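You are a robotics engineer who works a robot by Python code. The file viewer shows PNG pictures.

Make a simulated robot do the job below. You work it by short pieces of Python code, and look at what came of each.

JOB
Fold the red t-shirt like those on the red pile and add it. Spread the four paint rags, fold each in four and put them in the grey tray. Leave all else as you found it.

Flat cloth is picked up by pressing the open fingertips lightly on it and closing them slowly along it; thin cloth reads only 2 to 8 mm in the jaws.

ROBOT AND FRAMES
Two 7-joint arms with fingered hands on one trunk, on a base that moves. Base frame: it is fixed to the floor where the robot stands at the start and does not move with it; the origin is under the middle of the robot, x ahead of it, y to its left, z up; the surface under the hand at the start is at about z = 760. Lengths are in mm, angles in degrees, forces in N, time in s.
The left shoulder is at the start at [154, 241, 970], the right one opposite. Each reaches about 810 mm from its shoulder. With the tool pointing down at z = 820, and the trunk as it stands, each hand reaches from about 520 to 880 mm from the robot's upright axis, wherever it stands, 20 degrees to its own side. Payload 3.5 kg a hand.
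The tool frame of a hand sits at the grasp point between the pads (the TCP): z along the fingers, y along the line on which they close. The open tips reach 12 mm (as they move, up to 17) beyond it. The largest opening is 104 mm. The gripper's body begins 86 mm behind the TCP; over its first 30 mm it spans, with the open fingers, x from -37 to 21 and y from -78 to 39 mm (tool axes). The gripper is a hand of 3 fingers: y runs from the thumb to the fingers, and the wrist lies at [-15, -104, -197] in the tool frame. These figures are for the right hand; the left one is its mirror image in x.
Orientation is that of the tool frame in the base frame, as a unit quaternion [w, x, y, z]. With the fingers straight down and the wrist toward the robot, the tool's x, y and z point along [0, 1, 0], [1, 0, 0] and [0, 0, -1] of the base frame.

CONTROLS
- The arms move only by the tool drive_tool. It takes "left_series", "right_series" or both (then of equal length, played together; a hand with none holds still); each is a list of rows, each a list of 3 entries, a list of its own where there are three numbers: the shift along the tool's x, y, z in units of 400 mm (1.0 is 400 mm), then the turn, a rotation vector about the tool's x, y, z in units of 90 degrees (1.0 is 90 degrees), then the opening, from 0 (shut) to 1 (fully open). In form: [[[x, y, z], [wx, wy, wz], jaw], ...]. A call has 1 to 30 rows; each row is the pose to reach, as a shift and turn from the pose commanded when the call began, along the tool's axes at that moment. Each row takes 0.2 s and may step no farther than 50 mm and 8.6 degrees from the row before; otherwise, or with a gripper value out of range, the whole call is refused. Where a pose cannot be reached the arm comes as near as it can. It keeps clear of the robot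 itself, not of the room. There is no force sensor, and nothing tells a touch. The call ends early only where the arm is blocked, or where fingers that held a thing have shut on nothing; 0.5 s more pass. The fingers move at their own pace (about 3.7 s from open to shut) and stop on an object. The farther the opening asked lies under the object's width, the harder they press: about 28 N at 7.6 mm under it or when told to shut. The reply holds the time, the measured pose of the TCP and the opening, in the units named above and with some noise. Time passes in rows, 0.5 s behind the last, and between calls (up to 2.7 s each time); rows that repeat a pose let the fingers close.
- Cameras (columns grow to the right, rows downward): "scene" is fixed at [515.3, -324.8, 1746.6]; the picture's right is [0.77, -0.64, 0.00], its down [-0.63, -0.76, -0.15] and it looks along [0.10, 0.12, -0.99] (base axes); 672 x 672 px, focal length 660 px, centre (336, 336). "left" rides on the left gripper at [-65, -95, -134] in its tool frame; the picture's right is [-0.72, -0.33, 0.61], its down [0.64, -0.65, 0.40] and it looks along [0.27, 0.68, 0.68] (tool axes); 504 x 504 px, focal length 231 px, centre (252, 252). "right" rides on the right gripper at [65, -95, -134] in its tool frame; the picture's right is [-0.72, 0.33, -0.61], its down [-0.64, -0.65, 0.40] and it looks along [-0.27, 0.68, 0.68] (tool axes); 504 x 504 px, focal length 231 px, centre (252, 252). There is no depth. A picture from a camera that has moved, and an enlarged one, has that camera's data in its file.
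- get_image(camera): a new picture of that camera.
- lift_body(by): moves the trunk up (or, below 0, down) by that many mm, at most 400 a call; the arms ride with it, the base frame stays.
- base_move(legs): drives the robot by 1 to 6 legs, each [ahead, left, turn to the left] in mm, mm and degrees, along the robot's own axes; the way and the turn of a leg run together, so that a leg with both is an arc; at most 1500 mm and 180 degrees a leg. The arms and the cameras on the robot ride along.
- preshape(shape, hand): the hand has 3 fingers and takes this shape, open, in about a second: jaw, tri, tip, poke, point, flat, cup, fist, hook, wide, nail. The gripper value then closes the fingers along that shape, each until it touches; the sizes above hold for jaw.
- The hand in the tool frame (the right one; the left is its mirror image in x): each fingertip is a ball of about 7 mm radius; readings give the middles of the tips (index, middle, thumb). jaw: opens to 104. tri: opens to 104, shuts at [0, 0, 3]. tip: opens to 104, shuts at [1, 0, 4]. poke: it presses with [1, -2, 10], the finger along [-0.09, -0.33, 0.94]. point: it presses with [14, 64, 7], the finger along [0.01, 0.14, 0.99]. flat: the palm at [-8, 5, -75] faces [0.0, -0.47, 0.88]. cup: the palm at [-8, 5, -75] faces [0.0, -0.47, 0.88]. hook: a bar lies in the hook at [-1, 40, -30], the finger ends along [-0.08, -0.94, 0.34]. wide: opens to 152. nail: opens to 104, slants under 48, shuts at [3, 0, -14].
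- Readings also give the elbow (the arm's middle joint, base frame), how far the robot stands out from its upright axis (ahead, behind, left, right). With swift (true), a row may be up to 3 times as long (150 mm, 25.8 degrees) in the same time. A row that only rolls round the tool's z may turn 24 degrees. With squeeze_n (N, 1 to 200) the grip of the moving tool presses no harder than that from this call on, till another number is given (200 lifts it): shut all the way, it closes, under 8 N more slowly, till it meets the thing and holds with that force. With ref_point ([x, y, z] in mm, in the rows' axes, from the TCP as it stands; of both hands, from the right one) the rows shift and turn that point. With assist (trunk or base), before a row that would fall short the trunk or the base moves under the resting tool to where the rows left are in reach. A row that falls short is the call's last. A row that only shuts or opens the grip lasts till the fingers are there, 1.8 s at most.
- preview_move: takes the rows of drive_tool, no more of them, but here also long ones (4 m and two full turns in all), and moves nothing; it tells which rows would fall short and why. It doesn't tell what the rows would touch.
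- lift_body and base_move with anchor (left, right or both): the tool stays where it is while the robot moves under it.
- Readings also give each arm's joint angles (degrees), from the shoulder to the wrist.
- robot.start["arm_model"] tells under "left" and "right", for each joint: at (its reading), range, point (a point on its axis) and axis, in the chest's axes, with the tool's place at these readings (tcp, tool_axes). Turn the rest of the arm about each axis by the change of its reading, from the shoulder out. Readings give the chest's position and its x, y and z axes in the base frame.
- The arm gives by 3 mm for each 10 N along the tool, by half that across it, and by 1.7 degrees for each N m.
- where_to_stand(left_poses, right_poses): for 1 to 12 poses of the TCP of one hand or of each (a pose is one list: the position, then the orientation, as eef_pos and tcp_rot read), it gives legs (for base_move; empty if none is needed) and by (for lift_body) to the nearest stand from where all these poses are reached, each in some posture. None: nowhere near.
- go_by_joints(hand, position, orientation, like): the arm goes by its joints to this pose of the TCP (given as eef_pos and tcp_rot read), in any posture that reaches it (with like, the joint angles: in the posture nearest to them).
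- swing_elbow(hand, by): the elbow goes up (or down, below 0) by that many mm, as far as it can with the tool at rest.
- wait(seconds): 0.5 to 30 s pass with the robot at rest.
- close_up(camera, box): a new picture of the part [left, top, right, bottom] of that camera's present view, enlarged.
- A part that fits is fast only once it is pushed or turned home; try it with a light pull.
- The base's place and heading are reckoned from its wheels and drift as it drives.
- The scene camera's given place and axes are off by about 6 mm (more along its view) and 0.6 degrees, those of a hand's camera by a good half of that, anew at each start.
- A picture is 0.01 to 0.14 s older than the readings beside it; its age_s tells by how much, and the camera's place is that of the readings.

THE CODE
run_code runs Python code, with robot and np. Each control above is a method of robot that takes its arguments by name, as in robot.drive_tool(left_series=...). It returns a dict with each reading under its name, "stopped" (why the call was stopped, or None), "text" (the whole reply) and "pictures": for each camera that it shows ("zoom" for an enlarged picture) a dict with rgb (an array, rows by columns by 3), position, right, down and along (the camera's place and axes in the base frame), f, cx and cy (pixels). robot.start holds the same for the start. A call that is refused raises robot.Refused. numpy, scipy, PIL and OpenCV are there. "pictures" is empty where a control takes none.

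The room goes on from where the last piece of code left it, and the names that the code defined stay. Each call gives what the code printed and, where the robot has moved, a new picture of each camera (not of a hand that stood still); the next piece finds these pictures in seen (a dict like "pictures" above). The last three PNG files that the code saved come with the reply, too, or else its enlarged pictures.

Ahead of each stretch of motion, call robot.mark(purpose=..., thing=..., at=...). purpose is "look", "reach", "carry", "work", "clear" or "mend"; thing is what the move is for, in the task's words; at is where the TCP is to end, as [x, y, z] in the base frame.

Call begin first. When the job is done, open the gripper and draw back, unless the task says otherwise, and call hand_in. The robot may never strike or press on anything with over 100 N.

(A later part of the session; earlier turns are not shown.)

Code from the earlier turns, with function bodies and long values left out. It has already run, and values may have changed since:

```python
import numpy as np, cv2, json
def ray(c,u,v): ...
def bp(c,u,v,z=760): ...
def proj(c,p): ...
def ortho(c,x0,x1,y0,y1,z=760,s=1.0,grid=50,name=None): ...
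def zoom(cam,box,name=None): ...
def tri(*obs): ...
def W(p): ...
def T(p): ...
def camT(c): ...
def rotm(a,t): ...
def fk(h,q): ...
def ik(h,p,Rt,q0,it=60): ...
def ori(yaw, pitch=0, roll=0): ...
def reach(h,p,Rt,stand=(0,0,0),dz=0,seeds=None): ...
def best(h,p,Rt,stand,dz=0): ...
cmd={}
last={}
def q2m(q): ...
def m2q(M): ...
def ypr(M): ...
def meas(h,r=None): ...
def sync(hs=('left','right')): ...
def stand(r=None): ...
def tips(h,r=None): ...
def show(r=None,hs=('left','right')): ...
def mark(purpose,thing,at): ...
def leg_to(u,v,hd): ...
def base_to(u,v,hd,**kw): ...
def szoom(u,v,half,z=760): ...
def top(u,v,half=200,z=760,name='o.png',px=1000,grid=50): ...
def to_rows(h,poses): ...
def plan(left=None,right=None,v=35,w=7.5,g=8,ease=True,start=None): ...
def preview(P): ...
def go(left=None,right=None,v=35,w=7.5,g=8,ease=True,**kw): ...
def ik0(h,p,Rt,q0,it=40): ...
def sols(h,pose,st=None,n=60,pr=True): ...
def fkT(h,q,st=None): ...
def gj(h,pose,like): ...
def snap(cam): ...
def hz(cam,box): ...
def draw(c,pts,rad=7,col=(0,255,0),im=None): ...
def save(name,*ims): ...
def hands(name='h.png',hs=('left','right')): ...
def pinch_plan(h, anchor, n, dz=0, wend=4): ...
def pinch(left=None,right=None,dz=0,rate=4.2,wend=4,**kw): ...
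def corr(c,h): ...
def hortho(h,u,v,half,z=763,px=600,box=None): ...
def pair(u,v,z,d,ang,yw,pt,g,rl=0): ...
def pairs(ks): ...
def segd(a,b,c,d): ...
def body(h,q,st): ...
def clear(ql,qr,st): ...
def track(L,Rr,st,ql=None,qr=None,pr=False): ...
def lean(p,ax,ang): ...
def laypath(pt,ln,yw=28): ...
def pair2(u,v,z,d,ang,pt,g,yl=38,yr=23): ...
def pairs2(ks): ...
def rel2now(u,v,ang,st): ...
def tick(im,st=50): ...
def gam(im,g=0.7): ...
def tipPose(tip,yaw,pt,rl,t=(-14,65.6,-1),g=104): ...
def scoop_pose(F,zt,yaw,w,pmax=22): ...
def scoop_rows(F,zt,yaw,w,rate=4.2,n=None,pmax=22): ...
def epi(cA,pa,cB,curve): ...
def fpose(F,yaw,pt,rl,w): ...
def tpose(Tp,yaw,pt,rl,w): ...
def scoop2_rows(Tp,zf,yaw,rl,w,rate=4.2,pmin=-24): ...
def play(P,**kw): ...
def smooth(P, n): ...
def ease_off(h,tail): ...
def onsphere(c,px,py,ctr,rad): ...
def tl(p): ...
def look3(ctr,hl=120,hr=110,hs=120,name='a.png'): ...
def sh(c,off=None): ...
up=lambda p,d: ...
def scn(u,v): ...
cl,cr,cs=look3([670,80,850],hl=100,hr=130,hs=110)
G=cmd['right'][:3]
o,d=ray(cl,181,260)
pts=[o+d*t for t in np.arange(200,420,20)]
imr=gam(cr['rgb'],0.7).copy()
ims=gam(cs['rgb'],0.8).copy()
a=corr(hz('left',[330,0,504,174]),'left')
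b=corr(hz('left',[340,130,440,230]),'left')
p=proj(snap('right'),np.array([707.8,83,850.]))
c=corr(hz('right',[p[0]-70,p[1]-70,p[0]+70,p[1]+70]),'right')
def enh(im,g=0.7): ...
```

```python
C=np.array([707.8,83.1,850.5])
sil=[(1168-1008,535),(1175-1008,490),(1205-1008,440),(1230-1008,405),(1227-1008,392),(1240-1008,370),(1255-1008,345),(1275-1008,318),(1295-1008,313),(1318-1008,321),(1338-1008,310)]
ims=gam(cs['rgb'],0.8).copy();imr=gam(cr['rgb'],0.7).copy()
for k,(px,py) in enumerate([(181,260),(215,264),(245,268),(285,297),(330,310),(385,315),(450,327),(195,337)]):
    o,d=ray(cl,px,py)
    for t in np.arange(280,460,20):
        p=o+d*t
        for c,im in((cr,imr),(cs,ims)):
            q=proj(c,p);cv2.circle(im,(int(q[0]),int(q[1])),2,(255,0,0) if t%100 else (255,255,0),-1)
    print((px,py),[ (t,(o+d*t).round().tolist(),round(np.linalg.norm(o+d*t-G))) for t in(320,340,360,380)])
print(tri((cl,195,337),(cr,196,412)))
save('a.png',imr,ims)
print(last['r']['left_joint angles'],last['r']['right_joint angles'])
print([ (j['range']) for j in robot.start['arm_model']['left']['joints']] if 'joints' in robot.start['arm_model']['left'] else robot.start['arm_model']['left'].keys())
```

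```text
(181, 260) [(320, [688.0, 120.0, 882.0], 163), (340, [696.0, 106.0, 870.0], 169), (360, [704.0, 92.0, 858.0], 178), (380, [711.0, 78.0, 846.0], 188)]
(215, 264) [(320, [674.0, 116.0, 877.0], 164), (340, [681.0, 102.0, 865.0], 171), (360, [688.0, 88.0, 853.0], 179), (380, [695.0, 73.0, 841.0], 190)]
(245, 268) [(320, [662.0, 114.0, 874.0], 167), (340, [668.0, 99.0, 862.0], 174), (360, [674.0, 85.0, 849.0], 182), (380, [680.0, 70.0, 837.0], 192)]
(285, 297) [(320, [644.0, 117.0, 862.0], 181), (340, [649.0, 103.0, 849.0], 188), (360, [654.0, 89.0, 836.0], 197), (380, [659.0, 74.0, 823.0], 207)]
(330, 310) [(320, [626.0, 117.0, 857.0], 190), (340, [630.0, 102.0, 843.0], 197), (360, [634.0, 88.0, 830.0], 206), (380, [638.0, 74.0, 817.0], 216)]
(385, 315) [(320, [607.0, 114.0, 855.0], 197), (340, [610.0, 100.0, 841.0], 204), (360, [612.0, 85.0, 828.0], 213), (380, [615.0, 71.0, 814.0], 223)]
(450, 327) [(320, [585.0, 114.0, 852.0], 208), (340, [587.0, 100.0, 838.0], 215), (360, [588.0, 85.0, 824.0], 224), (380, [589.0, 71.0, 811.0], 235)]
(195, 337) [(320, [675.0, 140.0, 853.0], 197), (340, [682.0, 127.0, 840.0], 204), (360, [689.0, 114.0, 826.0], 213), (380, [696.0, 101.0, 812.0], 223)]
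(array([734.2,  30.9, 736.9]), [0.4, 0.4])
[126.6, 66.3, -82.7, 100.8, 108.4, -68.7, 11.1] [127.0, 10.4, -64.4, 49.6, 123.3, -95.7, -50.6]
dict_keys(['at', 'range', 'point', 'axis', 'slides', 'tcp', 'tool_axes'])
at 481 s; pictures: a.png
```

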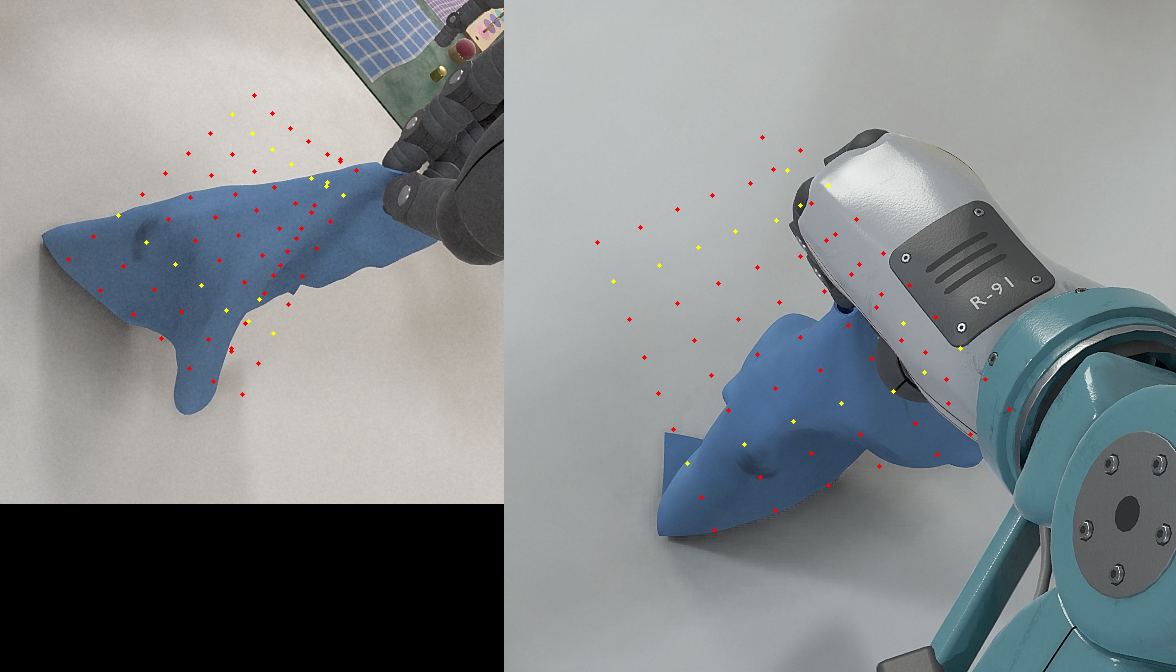

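```python
c=corr(hz('right',[190,250,310,370]),'right');f=snap('right')
s=szoom(690,50,70,1000)
save('a.png',enh(f['rgb'],0.6),enh(c['rgb'],0.55),enh(s['rgb'],0.7))
print(robot.start['arm_model']['left']['range'],robot.start['arm_model']['right']['range'])
st=stand();print(st)
ql=last['r']['left_joint angles'];qr=last['r']['right_joint angles']
for yaw in(-45,-60,-75,-90):
    for rl in(-30,-45,-60):
        q,e,m=reach('left',[695,85,860],ori(yaw,2,rl),st,0,ql);print(yaw,rl,q.round(),round(e),round(m),round(clear(q,qr,st)))
for yaw in(120,135,150,165):
    q,e,m=reach('right',[675,50,1028],ori(yaw,8,0),st,0,qr);print('R',yaw,q.round(),round(e),round(m))
```

```text
[[-66.0, 170.0], [-23.0, 147.0], [-147.0, 147.0], [2.0, 144.0], [-164.0, 164.0], [-115.0, 115.0], [-172.0, 172.0]] [[-66.0, 170.0], [-23.0, 147.0], [-147.0, 147.0], [2.0, 144.0], [-164.0, 164.0], [-115.0, 115.0], [-172.0, 172.0]]
[83.2 55.8  0. ]
-45 -30 [107.  33. -73.  86. 106. -61.  13.] 0 54 74
-45 -45 [ 98.  30. -63.  78. 114. -66.   9.] 0 49 94
-45 -60 [ 88.  26. -51.  70. 118. -72.   7.] 0 43 123
-60 -30 [105.  25. -67.  71. 113. -74.  -7.] 0 41 79
-60 -45 [100.  20. -59.  58. 118. -83.  -9.] 0 32 99
-60 -60 [ 96.  13. -51.  43. 121. -92. -10.] 0 23 124
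-75 -30 [107.  15. -66.  53. 118. -88. -26.] 0 27 77
-75 -45 [ 108.    4.  -62.   25.  121. -102.  -31.] 0 13 101
-75 -60 [ 103.    5.  -57.   25.  125. -106.  -23.] 23 9 107
-90 -30 [ 113.   -0.  -69.   21.  120. -105.  -49.] 0 10 73
-90 -45 [ 110.    2.  -69.   25.  127. -107.  -39.] 30 8 78
-90 -60 [ 107.    3.  -70.   24.  135. -107.  -30.] 52 8 90
R 120 [ 134.   -7.  -64.   13.  123. -113.  -76.] 7 2
R 135 [ 135.  -10.  -70.   10.  128. -113.  -88.] 43 2
R 150 [ 135.  -11.  -74.   10.  132. -113.  -99.] 78 2
R 165 [ 136.  -13.  -77.   10.  133. -113. -111.] 111 2
at 481 s; pictures: a.png
```

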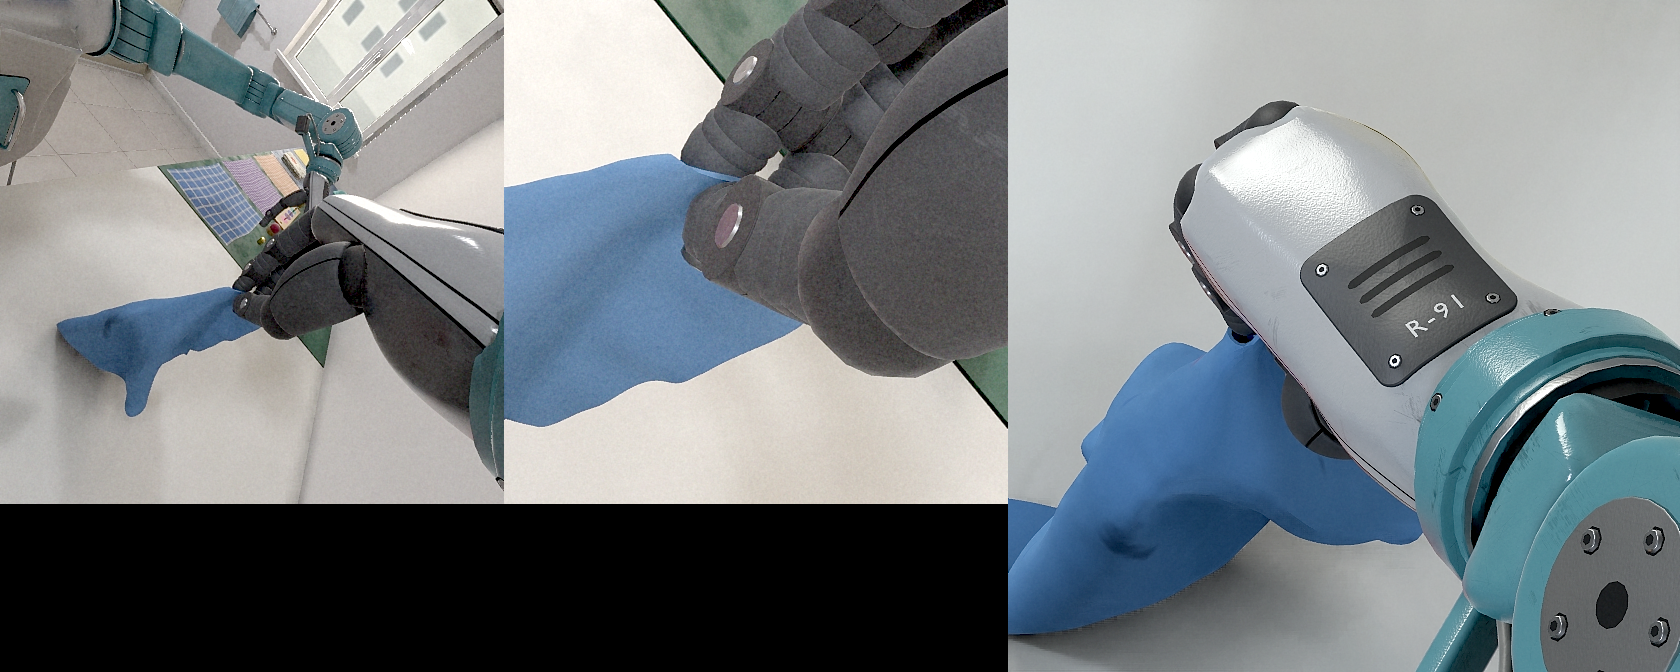

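```python
cl0,cr0=cl,cr
mark('reach','blue rag',[688,82,865])
P=plan(left=[[715,215,925,-50,2,-36,40],[742,122,900,-60,2,-45,34]],v=35)
print(track(P['left'],[cmd['right']]*len(P['left']),st,ql=ql,qr=qr))
t=preview(P);print(t['text'][:200] if isinstance(t,dict) else t)
play(P);show()
cl,cr,cs=look3([700,83,845],hl=90,hr=70,hs=110)
```

```text
(0, 10, 126)
left hand would fall short: row 8 (row 8: the arm is stretched; short by 4.0 mm and 0.0 degrees; the last pose is in reach with the trunk moved by -50.0 mm; with assist the robot looks for a place from which the rows are in reach)
left fingertips at the last pose, as now bent (base frame): [[728.0, -202.0, 903.0], [740.0, -202.0, 891.0], [726.0, -145.0, 897.0]]
SHORT t: 483.2
left_eef_pos: [730.7, -169.8, 902.4]
left_tcp_rot: [0.042, 0.923, 0.053, -0.379]
left_grip_width: 34.7
left_shape: jaw
left_fingertips: [[-5.5, 23.5, 4.1], [11.1, 23.7, 4.0], [0.1, -24.7, 3.0]]
left_joint angles: [116.5, 2.4, -79.5, 6.4, 137.4, -100.0, -32.4]
left_elbow: [604.0, 56.0, 1004.0]
left hand out of reach, approached as far as the arm can: row 8 (row 8: the arm is stretched; sho
t 483.2 stopped None stand [83.2 55.9  0. ]
  left meas [739.6 125.3 902.4 -59.8   2.1 -44.8  34.7] cmd [742. 122. 900. -60.   2. -45.  34.] 
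     tips [745.5 101.6 904.2 756.1 107.1 892.6 725.5 145.6 899.3] q [ 116.    2.  -80.    6.  137. -100.  -32.] elbow [ 536.  285. 1004.]
  right meas [ 673.7   49.3 1029.1  104.8    8.3   -0.1    3.9] cmd [ 675.   50. 1028.  105.    8.    0.    0.] 
     tips [ 667.5   55.  1027.   682.9   56.6 1028.2  675.3   45.4 1027.8] q [128.  11. -66.  50. 125. -95. -51.] elbow [ 522. -211. 1069.]
at 484 s; pictures: scene, left, a.png
```

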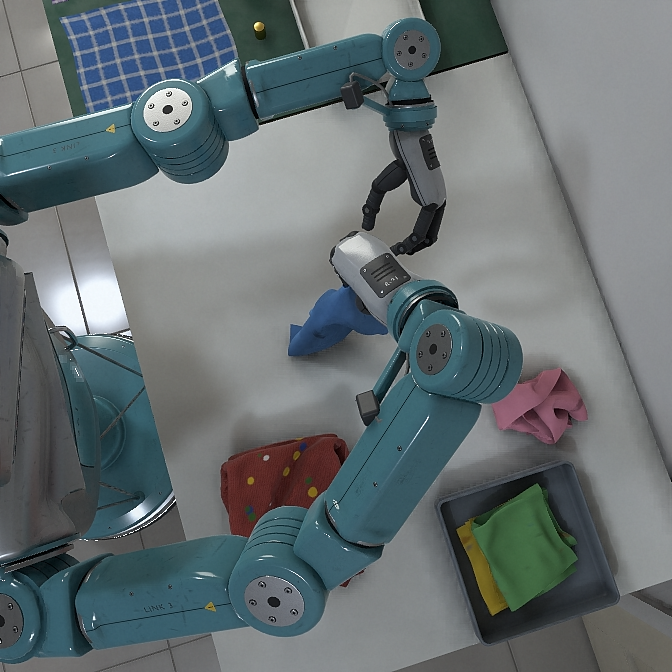

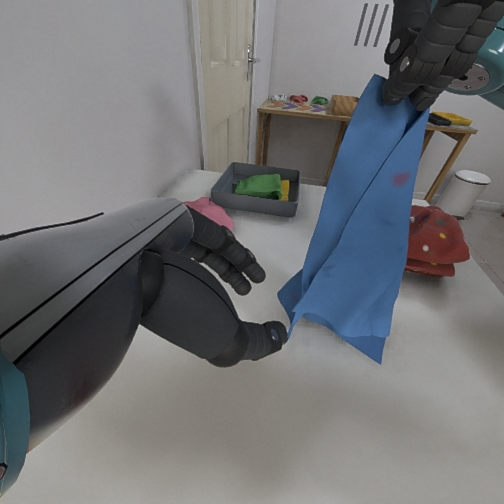

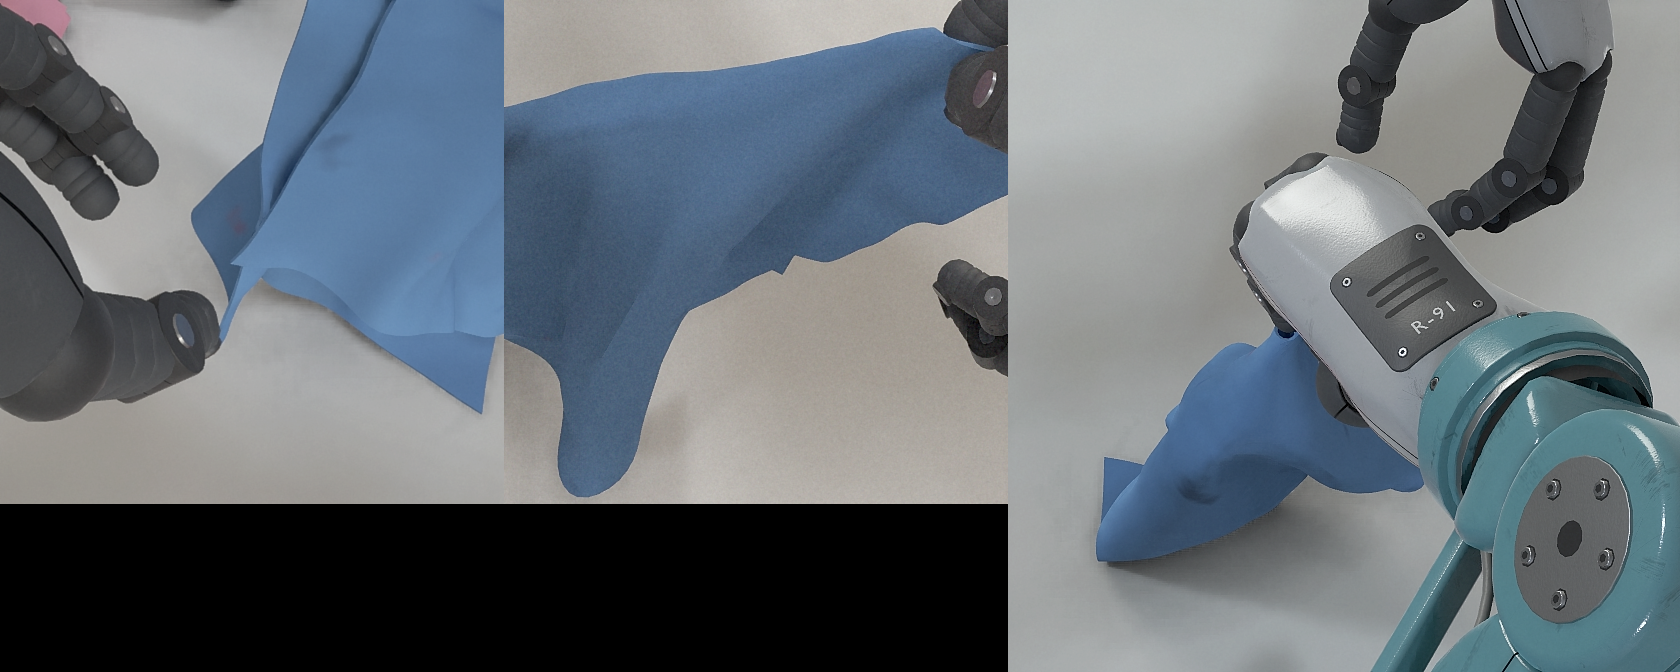

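```python
sync(('left',));print(cmd)
print('corner',tri((cl0,181,260),(cl,231,263)),tri((cl0,181,260),(cl,231,263),(cr,781-504,274)))
print('spot',tri((cl0,222,155),(cl,333,143)))
print('other tip',epi(cl0,(195,337),cl,[(219,345),(221,335),(230,305)]))
print('bottom',tri((cl0,439,394),(cl,482,413)))
print('edge',epi(cl,(262,232),cl0,[(181,260),(190,228),(197,190),(205,155),(212,120),(220,70),(237,0)]),epi(cl,(290,177),cl0,[(181,260),(190,228),(197,190),(205,155),(212,120),(220,70),(237,0)]),epi(cl,(340,100),cl0,[(181,260),(190,228),(197,190),(205,155),(212,120),(220,70),(237,0)]))
print('low edge',tri((cl0,245,268),(cl,292,268)),tri((cl0,385,315),(cl,405,335)))
a=corr(hz('left',[272,262,342,332]),'left');b=corr(hz('left',[330,50,450,170]),'left')
save('a.png',enh(a['rgb'],0.9),enh(b['rgb'],0.7))
```

```text
{'left': array([739.6, 125.3, 902.4, -59.8,   2.1, -44.8,  34. ]), 'right': array([ 675.,   50., 1028.,  105.,    8.,    0.,    0.])}
corner (array([709.2,  85.1, 849. ]), [2.7, 2.7]) (array([709.5,  84.2, 848.1]), [2.7, 2.7, 0.2])
spot (array([687.6,  75.2, 903.6]), [1.6, 1.6])
other tip (array([705.7,  82.9, 792.4]), [0.0, 0.0])
bottom (array([586.5,  73.9, 764.5]), [1.9, 1.9])
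edge (array([702.7,  85.5, 865.3]), [0.0, 0.0]) (array([698.2,  79.9, 888.1]), [0.0, 0.0]) (array([690.5,  76.5, 919.5]), [0.1, 0.1])
low edge (array([683.3,  67.6, 831.2]), [2.8, 2.8]) (array([621.9,  53.6, 788.8]), [7.1, 7.1])
at 484 s; pictures: a.png
```

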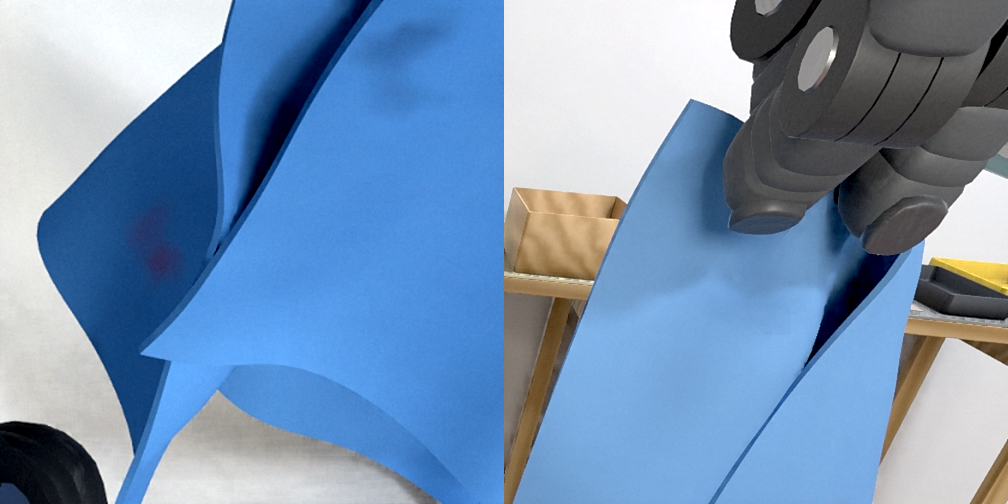

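```python
sil=[(781-504+14,255),(830-504,262),(875-504,247),(920-504,223),(945-504,224),(504,195)]
for p in[(263,200),(263,145),(280,80)]: print(p,epi(cl,p,cr,sil))
F=np.array([692.,71,859]);zt=ori(-60,2,-45)[:,2]
K=[fpose(F-zt*42,-60,2,-45,28),fpose(F-zt*20,-60,2,-45,27),fpose(F,-60,2,-45,26)]
print(np.round(K,1))
P=plan(left=K,v=16);t=preview(P);print(t[:300])
if 'short' not in t:
    play(P);show(hs=('left',))
    cl,cr,cs=look3([695,78,858],hl=60,hr=50,hs=110)
```

```text
(263, 200) (array([704.3,  78.9, 874.1]), [0.0, 0.0])
(263, 145) (array([708.4,  73.6, 894.1]), [0.0, 0.0])
(280, 80) (array([707.9,  68.8, 917.7]), [0.0, 0.0])
[[708.9 106.9 890.8 -60.    2.  -45.   28. ]
 [695.9  98.2 875.2 -60.    2.  -45.   27. ]
 [684.2  90.2 861.1 -60.    2.  -45.   26. ]]
every row is in reach
left fingertips at the last pose, as now bent (base frame): [[662.0, -206.0, 862.0], [674.0, -205.0, 850.0], [661.0, -157.0, 857.0]]
t 485.9 stopped None stand [83.2 55.8  0. ]
  left meas [684.8  90.  860.2 -59.7   2.1 -44.8  24.6] cmd [684.2  90.2 861.1 -60.    2.  -45.   26. ] 
     tips [689.9  69.4 862.3 700.   75.1 849.9 672.5 106.1 857.6] q [107.  25. -79.  62. 135. -73. -13.] elbow [519. 401. 958.]
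at 486 s; pictures: scene, left, a.png
```

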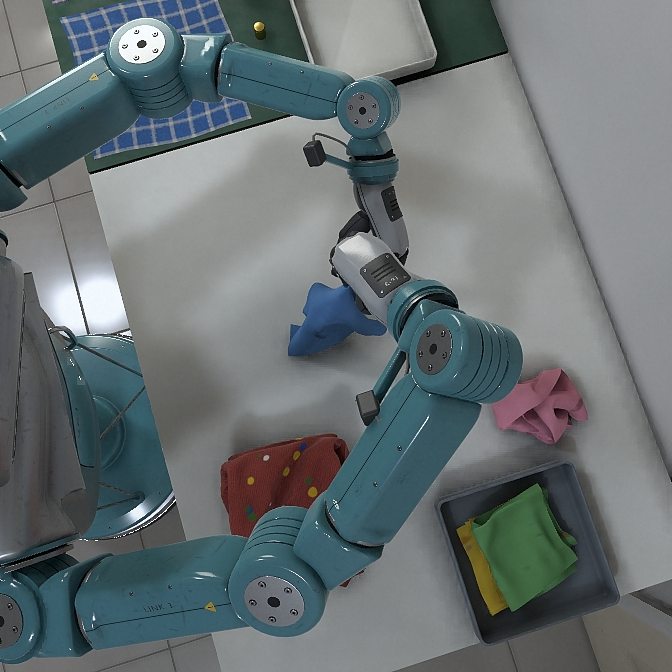

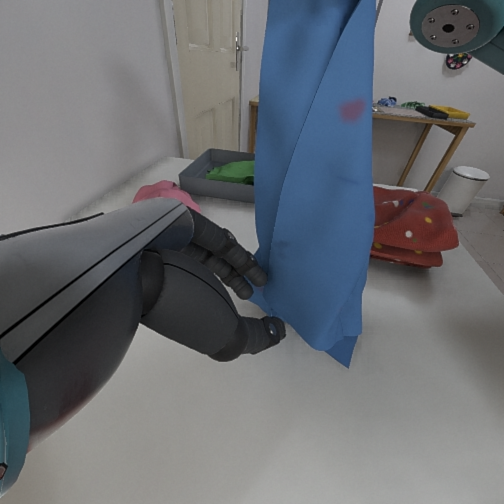

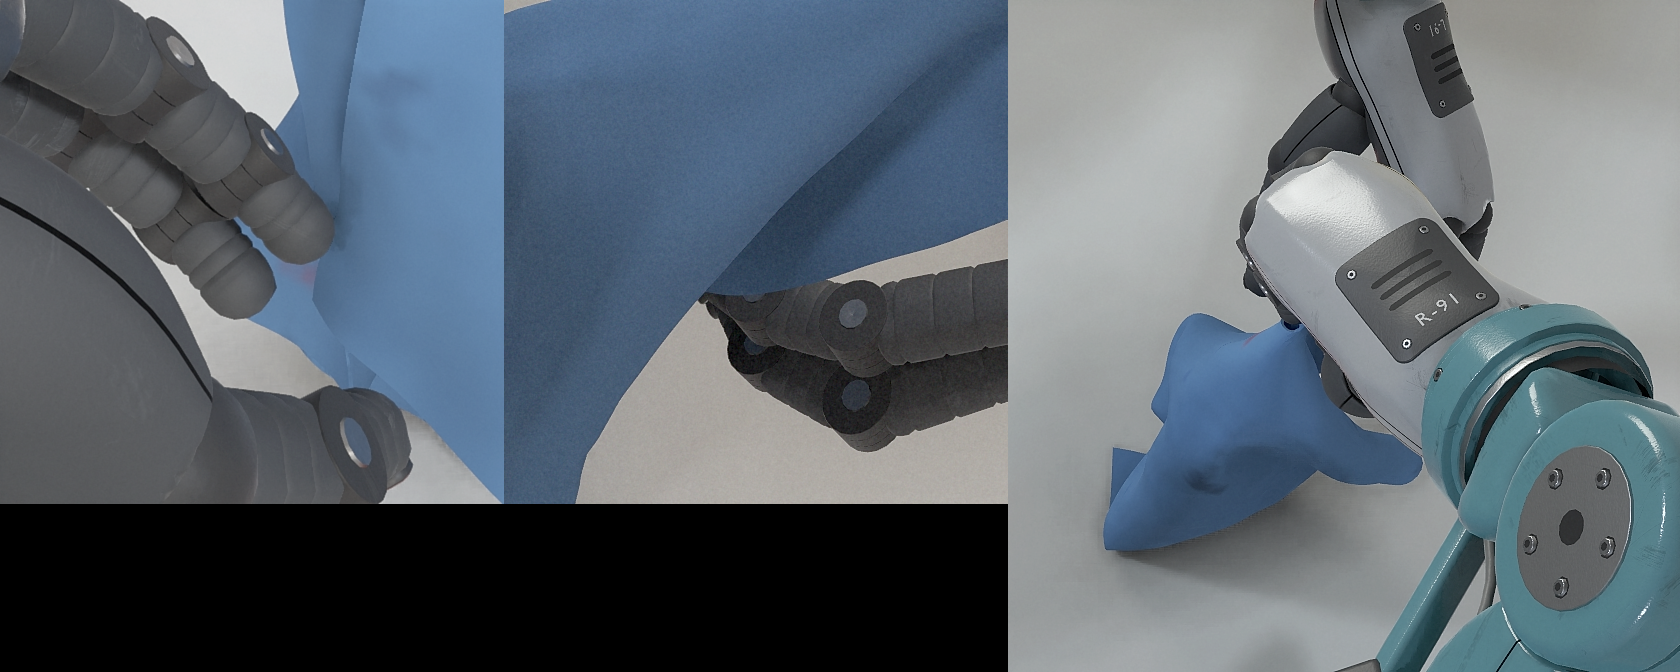

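```python
Rt=ori(*cmd['left'][3:6]);X=cmd['left'][:3]
for nm,px,r0 in(('corner',(313,298),np.linalg.norm(np.array([709.5,84.2,848.1])-G)),('spot',(388,108),np.linalg.norm(np.array([687.6,75.2,903.6])-G))):
    for dr in(-4,0,4):
        p=onsphere(cl,*px,G,r0+dr);p=p[1] if isinstance(p,list) else p;print(nm,dr,p.round(1),'tool',(Rt.T@(p-X)).round(1))
a=corr(hz('left',[235,245,315,325]),'left')
s=szoom(660,90,55,850)
save('a.png',enh(a['rgb'],1.0),enh(s['rgb'],0.8))
for p in[(690,85,848),(680,95,855),(670,90,850)]: print(proj(s,np.array(p,float)))
```

```text
corner -4 [684.6  73.4 847.4] tool [ 4.3 14.3 15.7]
corner 0 [684.8  69.6 843. ] tool [ 6.4 17.5 20.2]
corner 4 [685.1  65.9 838.6] tool [ 8.4 20.7 24.5]
spot -4 [676.3  90.7 911.4] tool [-40.3  -2.6 -31. ]
spot 0 [676.3  82.  904.5] tool [-38.3   4.7 -22.9]
spot 4 [676.3  74.6 898.8] tool [-36.7  10.9 -16. ]
[466.6 323.9]
[413.2 289.2]
[378.  326.8]
at 486 s; pictures: a.png
```

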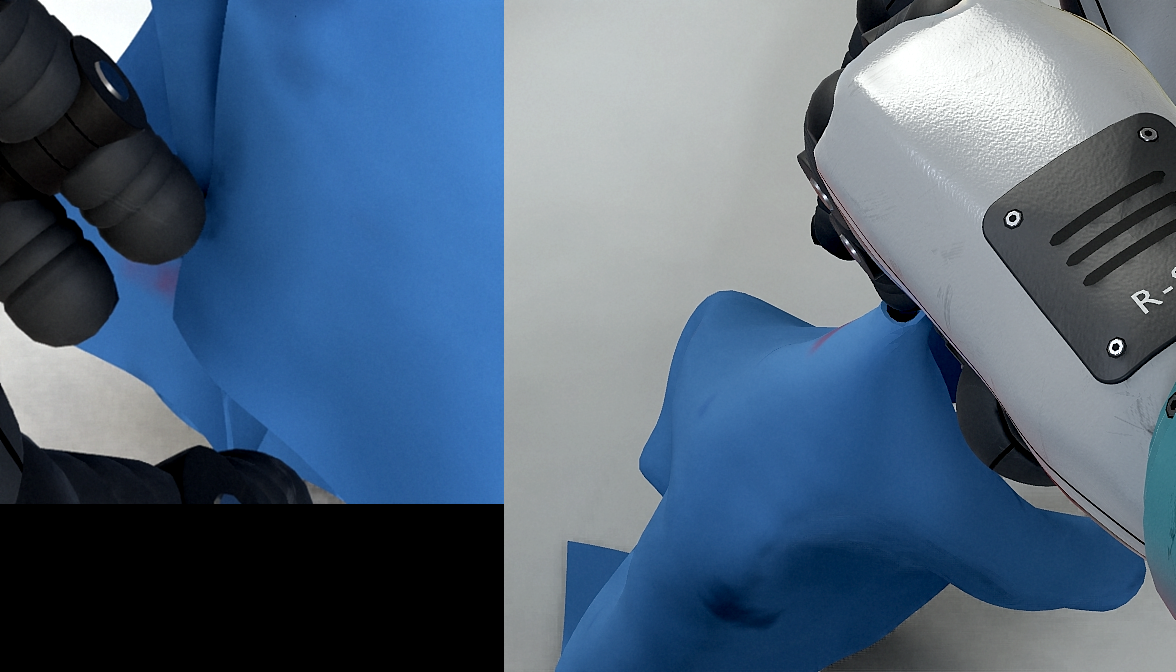

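```python
mark('reach','blue rag',[688,75,862])
yt=Rt[:,1]
K=[fpose(F-zt*13+yt*3,-60,2,-45,32),fpose(F-zt*15+yt*13,-60,2,-45,40)]
P=plan(left=K,v=12);t=preview(P);print(t[:100])
if 'short' not in t:
    play(P);show(hs=('left',))
    cl,cr,cs=look3([695,78,858],hl=60,hr=50,hs=70)
```

```text
every row is in reach
left fingertips at the last pose, as now bent (base frame): [[673.0, -207.0, 8
t 487.5 stopped None stand [83.2 55.8  0. ]
  left meas [697.   90.6 871.6 -59.7   2.1 -44.8  35.9] cmd [696.2  90.7 871.9 -60.    2.  -45.   40. ] 
     tips [703.2  64.4 874.7 715.2  68.9 862.  681.8 112.9 867.7] q [109.  22. -78.  56. 135. -77. -15.] elbow [524. 387. 965.]
at 487 s; pictures: scene, left, a.png
```

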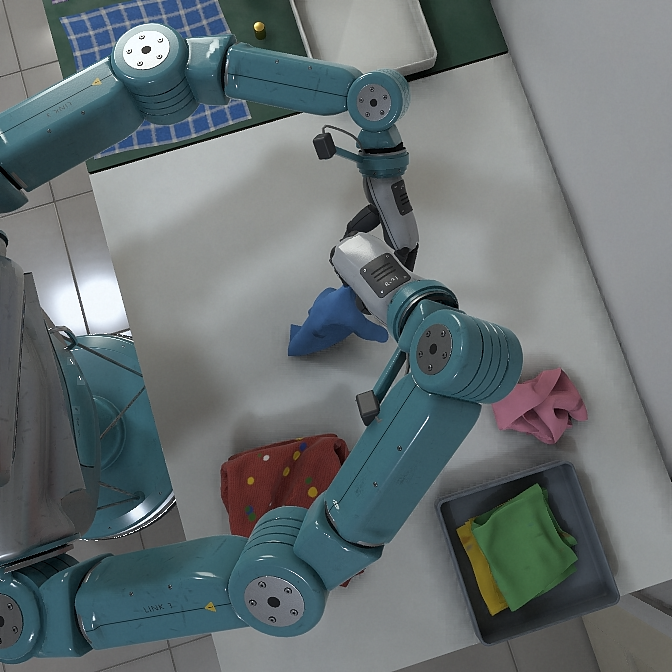

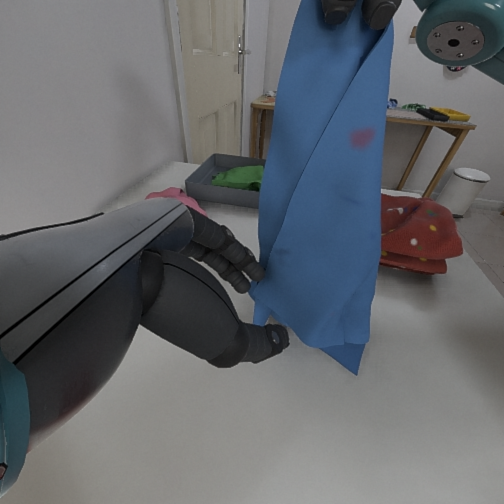

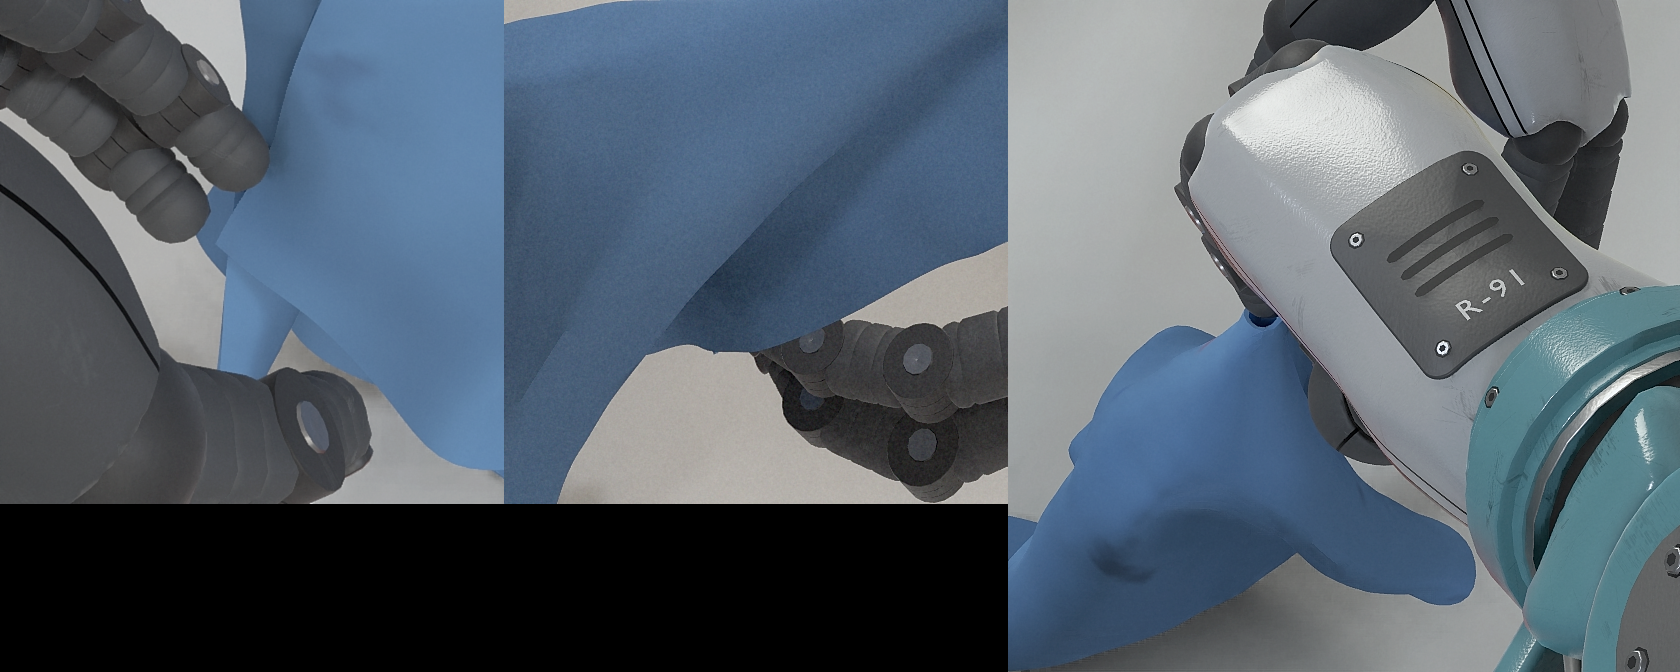

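```python
def tl(h,p):
    m=meas(h);return (ori(*m[3:6]).T@(np.array(p)-m[:3])).round(1)
p,e=tri((cl,216,244),(cr,715-504,354));print(p,e,tl('left',p),np.linalg.norm(p-G))
for nm,px,r0 in(('corner',(216,244),186),('spot',(340,72),127.6),('edge',(268,165),163)):
    for dr in(-4,0,4):
        p=onsphere(cl,*px,G,r0+dr);p=p[1] if isinstance(p,list) else p;print(nm,dr,p.round(1),'tool',tl('left',p))
print([tl('left',t) for t in tips('left')])
a=corr(hz('left',[235,250,295,310]),'left');p=proj(snap('right'),np.array([703,66,865.]));b=corr(hz('right',[p[0]-25,p[1]-25,p[0]+25,p[1]+25]),'right')
save('a.png',enh(a['rgb'],1.0),enh(b['rgb'],0.6))
```

```text
[706.4  61.8 843.2] [0.5, 0.5] [16.2 28.5 25.5] 187.84810896746663
corner -4 [706.1  67.1 849.5] tool [13.4 24.1 19.2]
corner 0 [706.6  63.4 845.2] tool [15.5 27.3 23.3]
corner 4 [707.1  59.9 841. ] tool [17.5 30.4 27.3]
spot -4 [686.9  75.2 907.6] tool [-36.8   9.5 -13.7]
spot 0 [686.9  68.7 902.3] tool [-35.3  14.9  -7.5]
spot 4 [686.8  62.7 897.5] tool [-34.   19.9  -1.8]
edge -4 [697.6  62.8 871.1] tool [-8.6 24.3 10.5]
edge 0 [697.9  58.5 866.8] tool [-6.9 28.  15. ]
edge 4 [698.2  54.3 862.7] tool [-5.2 31.6 19.4]
[array([-7.1, 25.9,  4. ]), array([10.9, 27.5,  4.2]), array([  0.7, -27. ,   3.4])]
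at 487 s; pictures: a.png
```

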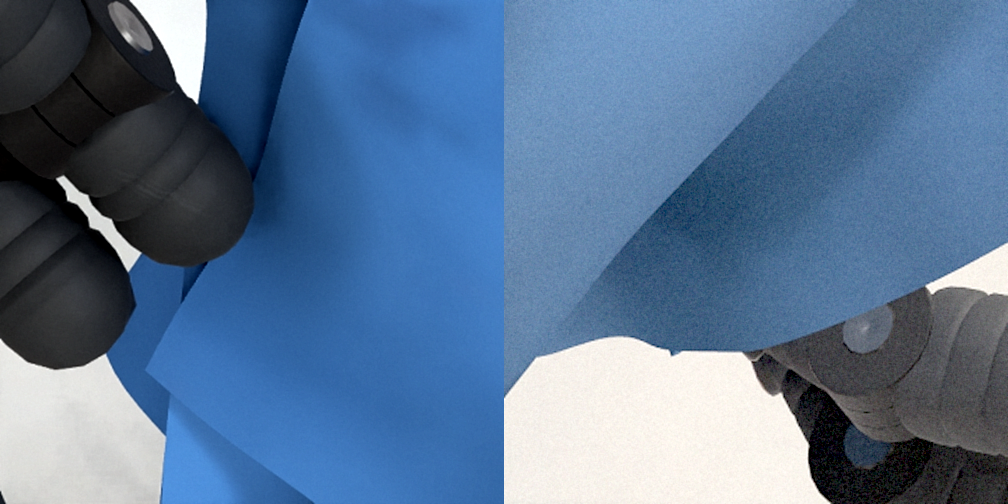

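```python
mark('mend','blue rag',[700,68,812])
K=[[714,100,886,-58,2,-45,40],[720,128,876,-40,2,-50,38],[722,136,860,-22,2,-55,34]]
P=plan(left=K,v=25);t=preview(P);print(t[:100]);print(track(P['left'],[cmd['right']]*len(P['left']),st,ql=last['r']['left_joint angles'],qr=qr))
if 'short' not in t:
    play(P);show(hs=('left',))
    cl1=cl
    cl,cr,cs=look3([700,78,820],hl=75,hr=50,hs=90)
```

```text
every row is in reach
left fingertips at the last pose, as now bent (base frame): [[733.0, -176.0, 8
(0, 18, 98)
t 489.2 stopped None stand [83.2 55.8  0. ]
  left meas [722.  135.8 858.7 -21.8   2.  -55.   32. ] cmd [722. 136. 860. -22.   2. -55.  34.] 
     tips [740.6 121.2 861.8 746.2 129.6 848.4 698.1 142.6 856.6] q [105.  47. -84.  90. 126. -37.  19.] elbow [461. 500. 951.]
at 490 s; pictures: scene, left, a.png
```

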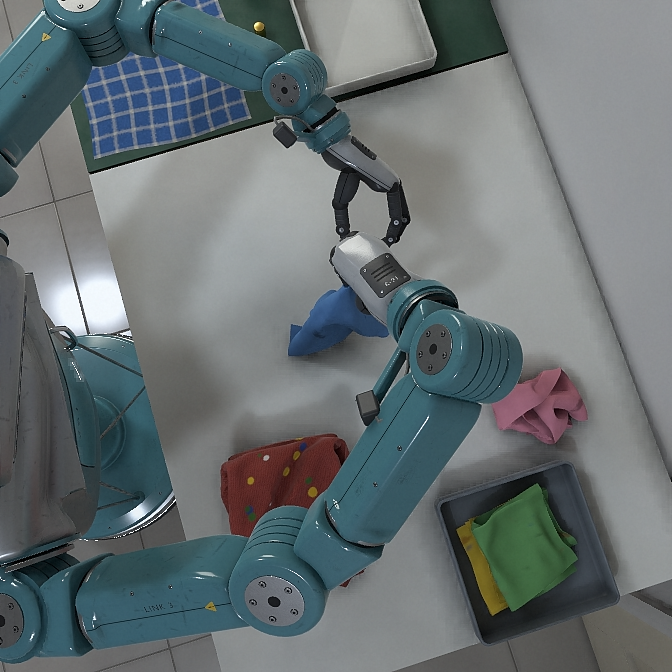

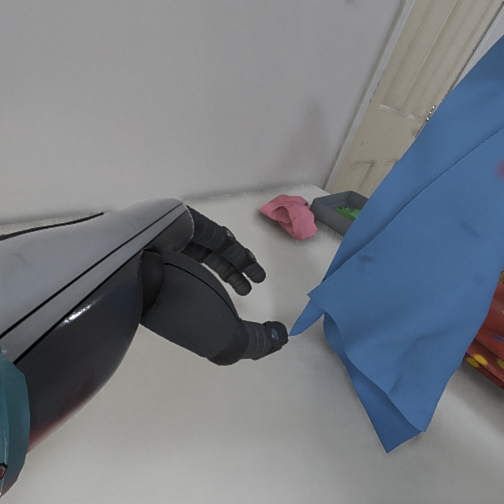

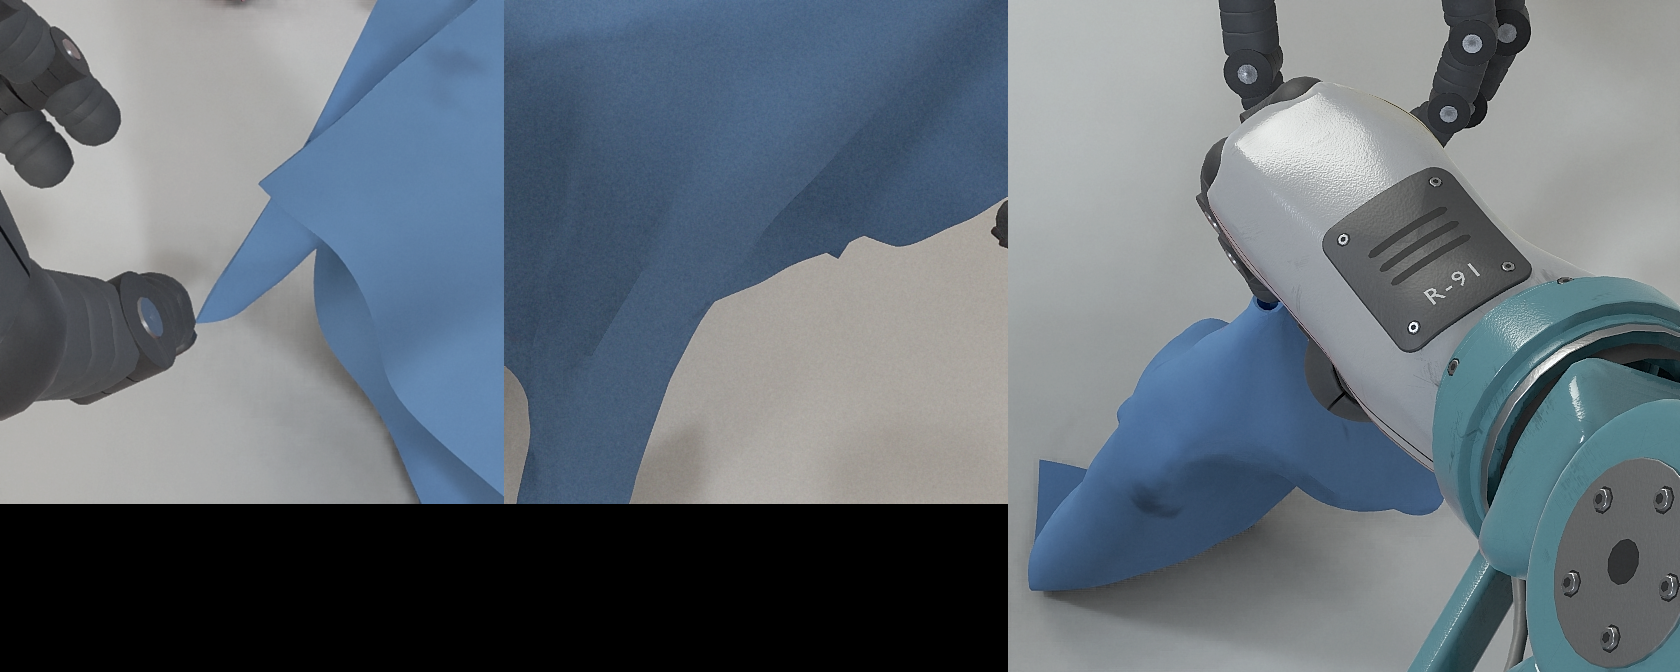

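```python
print(cl['position'])
print('left corner',tri((cl,258,183),(cr,838-504,258)))
print('tip',tri((cl0,195,337),(cl,196,323)),onsphere(cl,196,323,G,239))
for px in[(196,323),(215,321),(235,316),(260,293),(290,268),(318,246)]:
    print(px,[ (bp(cl,*px,z).round().tolist(),round(np.linalg.norm(bp(cl,*px,z)-G))) for z in(785,792,800)])
for px in[(205,300),(225,265),(270,200)]:
    print('edge',px,epi(cl,px,cl0,[(195,337),(192,320),(191,290),(191,262)]))
for px in[(235,316),(260,293),(290,268),(318,246)]:
    print('low',px,epi(cl,px,cl0,[(195,337),(212,325),(222,305),(228,285),(230,267)]))
a=corr(hz('left',[280,275,350,345]),'left')
save('a.png',enh(a['rgb'],1.0))
```

```text
[657.  239.5 985. ]
left corner (array([711.1,  80.8, 845.6]), [0.1, 0.1])
tip (array([704. ,  88.6, 796.5]), [1.6, 1.6]) [array([ 642.1,  286.2, 1044.1]), array([705.1,  88.5, 794.1])]
(196, 323) [([707.0, 81.0, 785.0], 247), ([706.0, 87.0, 792.0], 241), ([704.0, 93.0, 800.0], 234)]
(215, 321) [([704.0, 75.0, 785.0], 246), ([703.0, 81.0, 792.0], 240), ([701.0, 88.0, 800.0], 233)]
(235, 316) [([702.0, 68.0, 785.0], 245), ([700.0, 74.0, 792.0], 239), ([698.0, 81.0, 800.0], 231)]
(260, 293) [([702.0, 53.0, 785.0], 245), ([701.0, 60.0, 792.0], 238), ([699.0, 67.0, 800.0], 230)]
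(290, 268) [([703.0, 35.0, 785.0], 245), ([701.0, 42.0, 792.0], 238), ([699.0, 50.0, 800.0], 229)]
(318, 246) [([702.0, 17.0, 785.0], 247), ([701.0, 25.0, 792.0], 239), ([699.0, 33.0, 800.0], 230)]
edge (205, 300) (array([710.8,  73.8, 787. ]), [0.0, 0.0])
edge (225, 265) (array([710.4,  74.3, 805.9]), [0.0, 0.0])
edge (270, 200) (array([708.1,  73.8, 837.5]), [0.0, 0.0])
low (235, 316) (array([698.7,  79.6, 798.4]), [0.0, 0.0])
low (260, 293) (array([700. ,  62.9, 795.3]), [0.0, 0.0])
low (290, 268) (array([697.9,  56.1, 805.6]), [0.0, 0.0])
low (318, 246) (array([693.8,  59.1, 823. ]), [0.0, 0.0])
at 490 s; pictures: a.png
```

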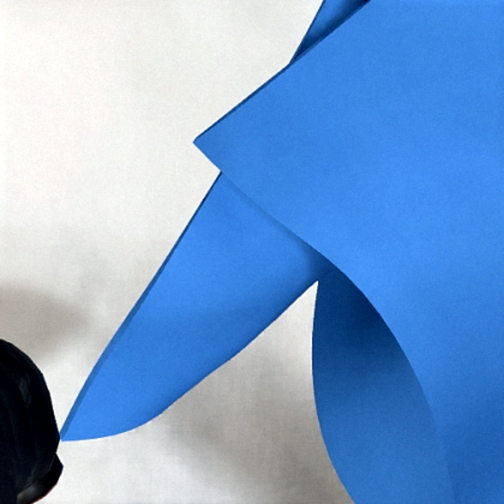

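```python
mark('reach','blue rag',[703,68,810])
K=[[709,112,838,-11,2,-58,30],[704,88,822,-7,2,-58,27],[702,68,810,-6,2,-58,26]]
P=plan(left=K,v=22);t=preview(P);print(t[:100]);print(track(P['left'],[cmd['right']]*len(P['left']),st,ql=last['r']['left_joint angles'],qr=qr))
if 'short' not in t:
    play(P);show(hs=('left',))
    cl,cr,cs=look3([702,70,812],hl=50,hr=50,hs=90)
```

```text
every row is in reach
left fingertips at the last pose, as now bent (base frame): [[692.0, -226.0, 8
(0, 18, 115)
t 491.3 stopped None stand [83.2 55.9  0. ]
  left meas [702.6  67.9 809.7  -5.9   2.1 -57.9  27.6] cmd [702.  68. 810.  -6.   2. -58.  26.] 
     tips [721.8  59.4 813.8 724.5  68.  799.7 683.   67.7 807.6] q [ 138.   29. -141.  108.  131.   18.   46.] elbow [ 488.  432. 1073.]
at 492 s; pictures: scene, left, a.png
```

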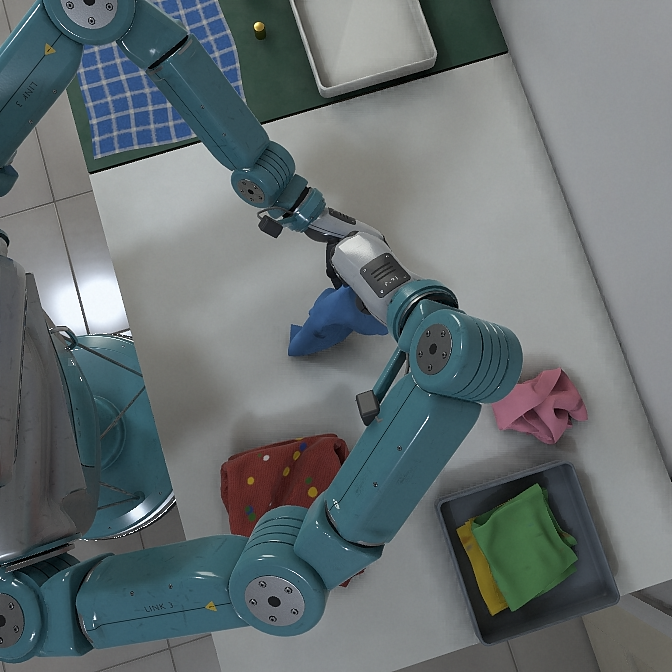

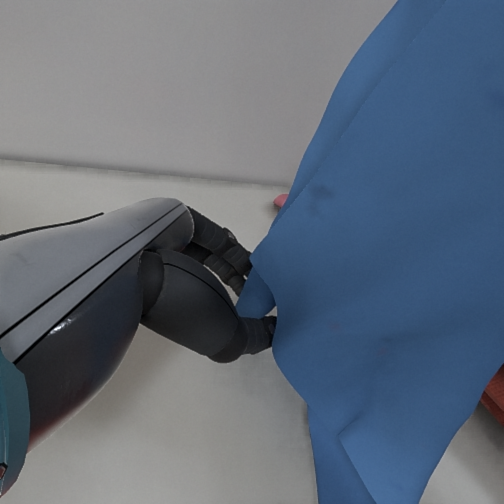

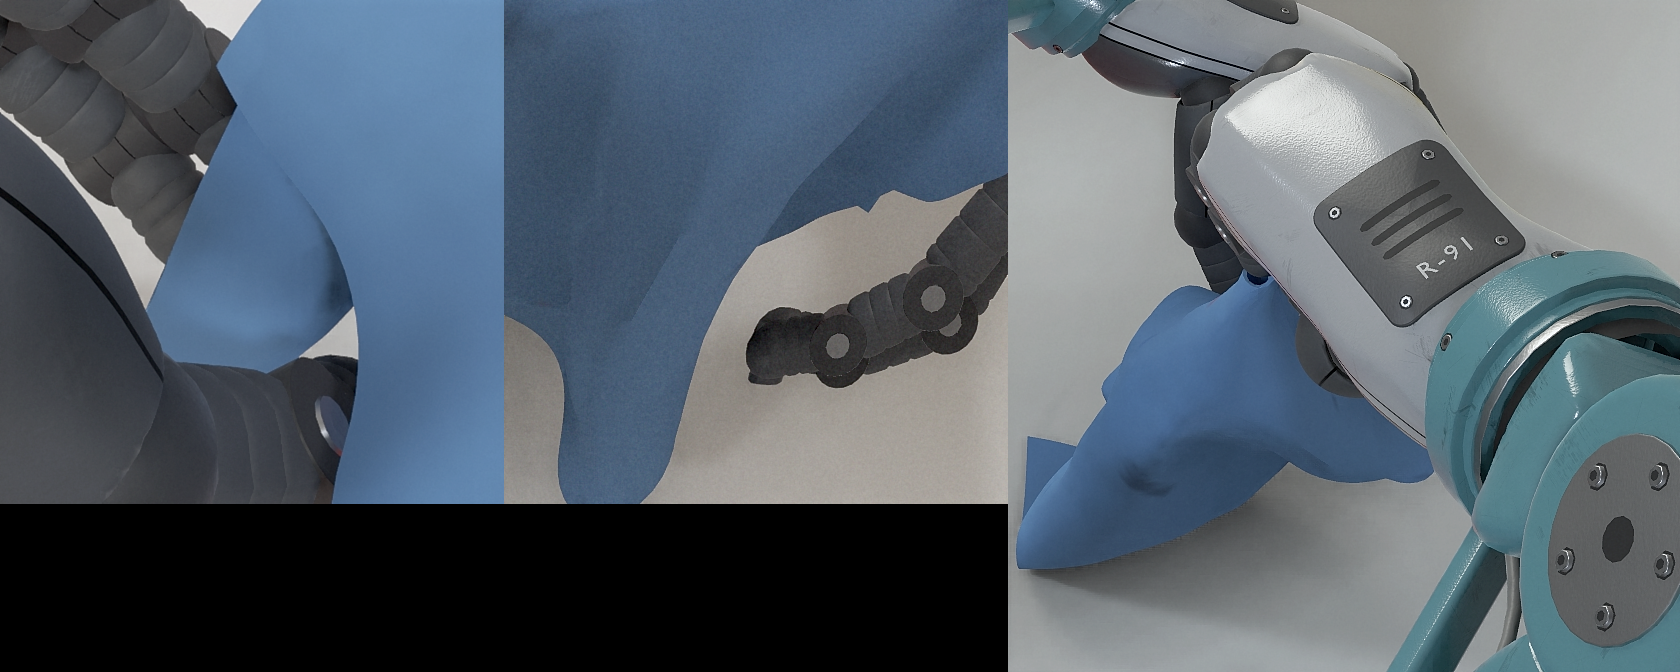

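```python
pinch(left=0,squeeze_n=12);show()
t=tips('left');print(np.linalg.norm((t[0]+t[1])/2-t[2]))
cl,cr,cs=look3([702,70,812],hl=50,hr=50,hs=90)
st=stand();ql=last['r']['left_joint angles'];qr=last['r']['right_joint angles']
print(np.linalg.norm(cmd['left'][:3]-cmd['right'][:3]))
```

```text
t 495.5 stopped None stand [83.2 55.8  0. ]
  left meas [702.8  67.9 809.4  -6.    2.  -57.9   4.4] cmd [702.  68. 810.  -6.   2. -58.   0.] 
     tips [710.1  60.6 814.1 710.4  70.  798.4 698.8  67.2 808.7] q [ 138.   29. -141.  108.  131.   18.   46.] elbow [ 488.  432. 1073.]
  right meas [ 674.1   49.1 1028.4  104.8    8.3   -0.     3.9] cmd [ 675.   50. 1028.  105.    8.    0.    0.] 
     tips [ 667.9   54.8 1026.3  683.3   56.4 1027.5  675.7   45.3 1027.1] q [128.  11. -66.  50. 125. -95. -51.] elbow [ 522. -211. 1068.]
11.868550880373013
220.40190561789595
at 496 s; pictures: scene, left, a.png
```

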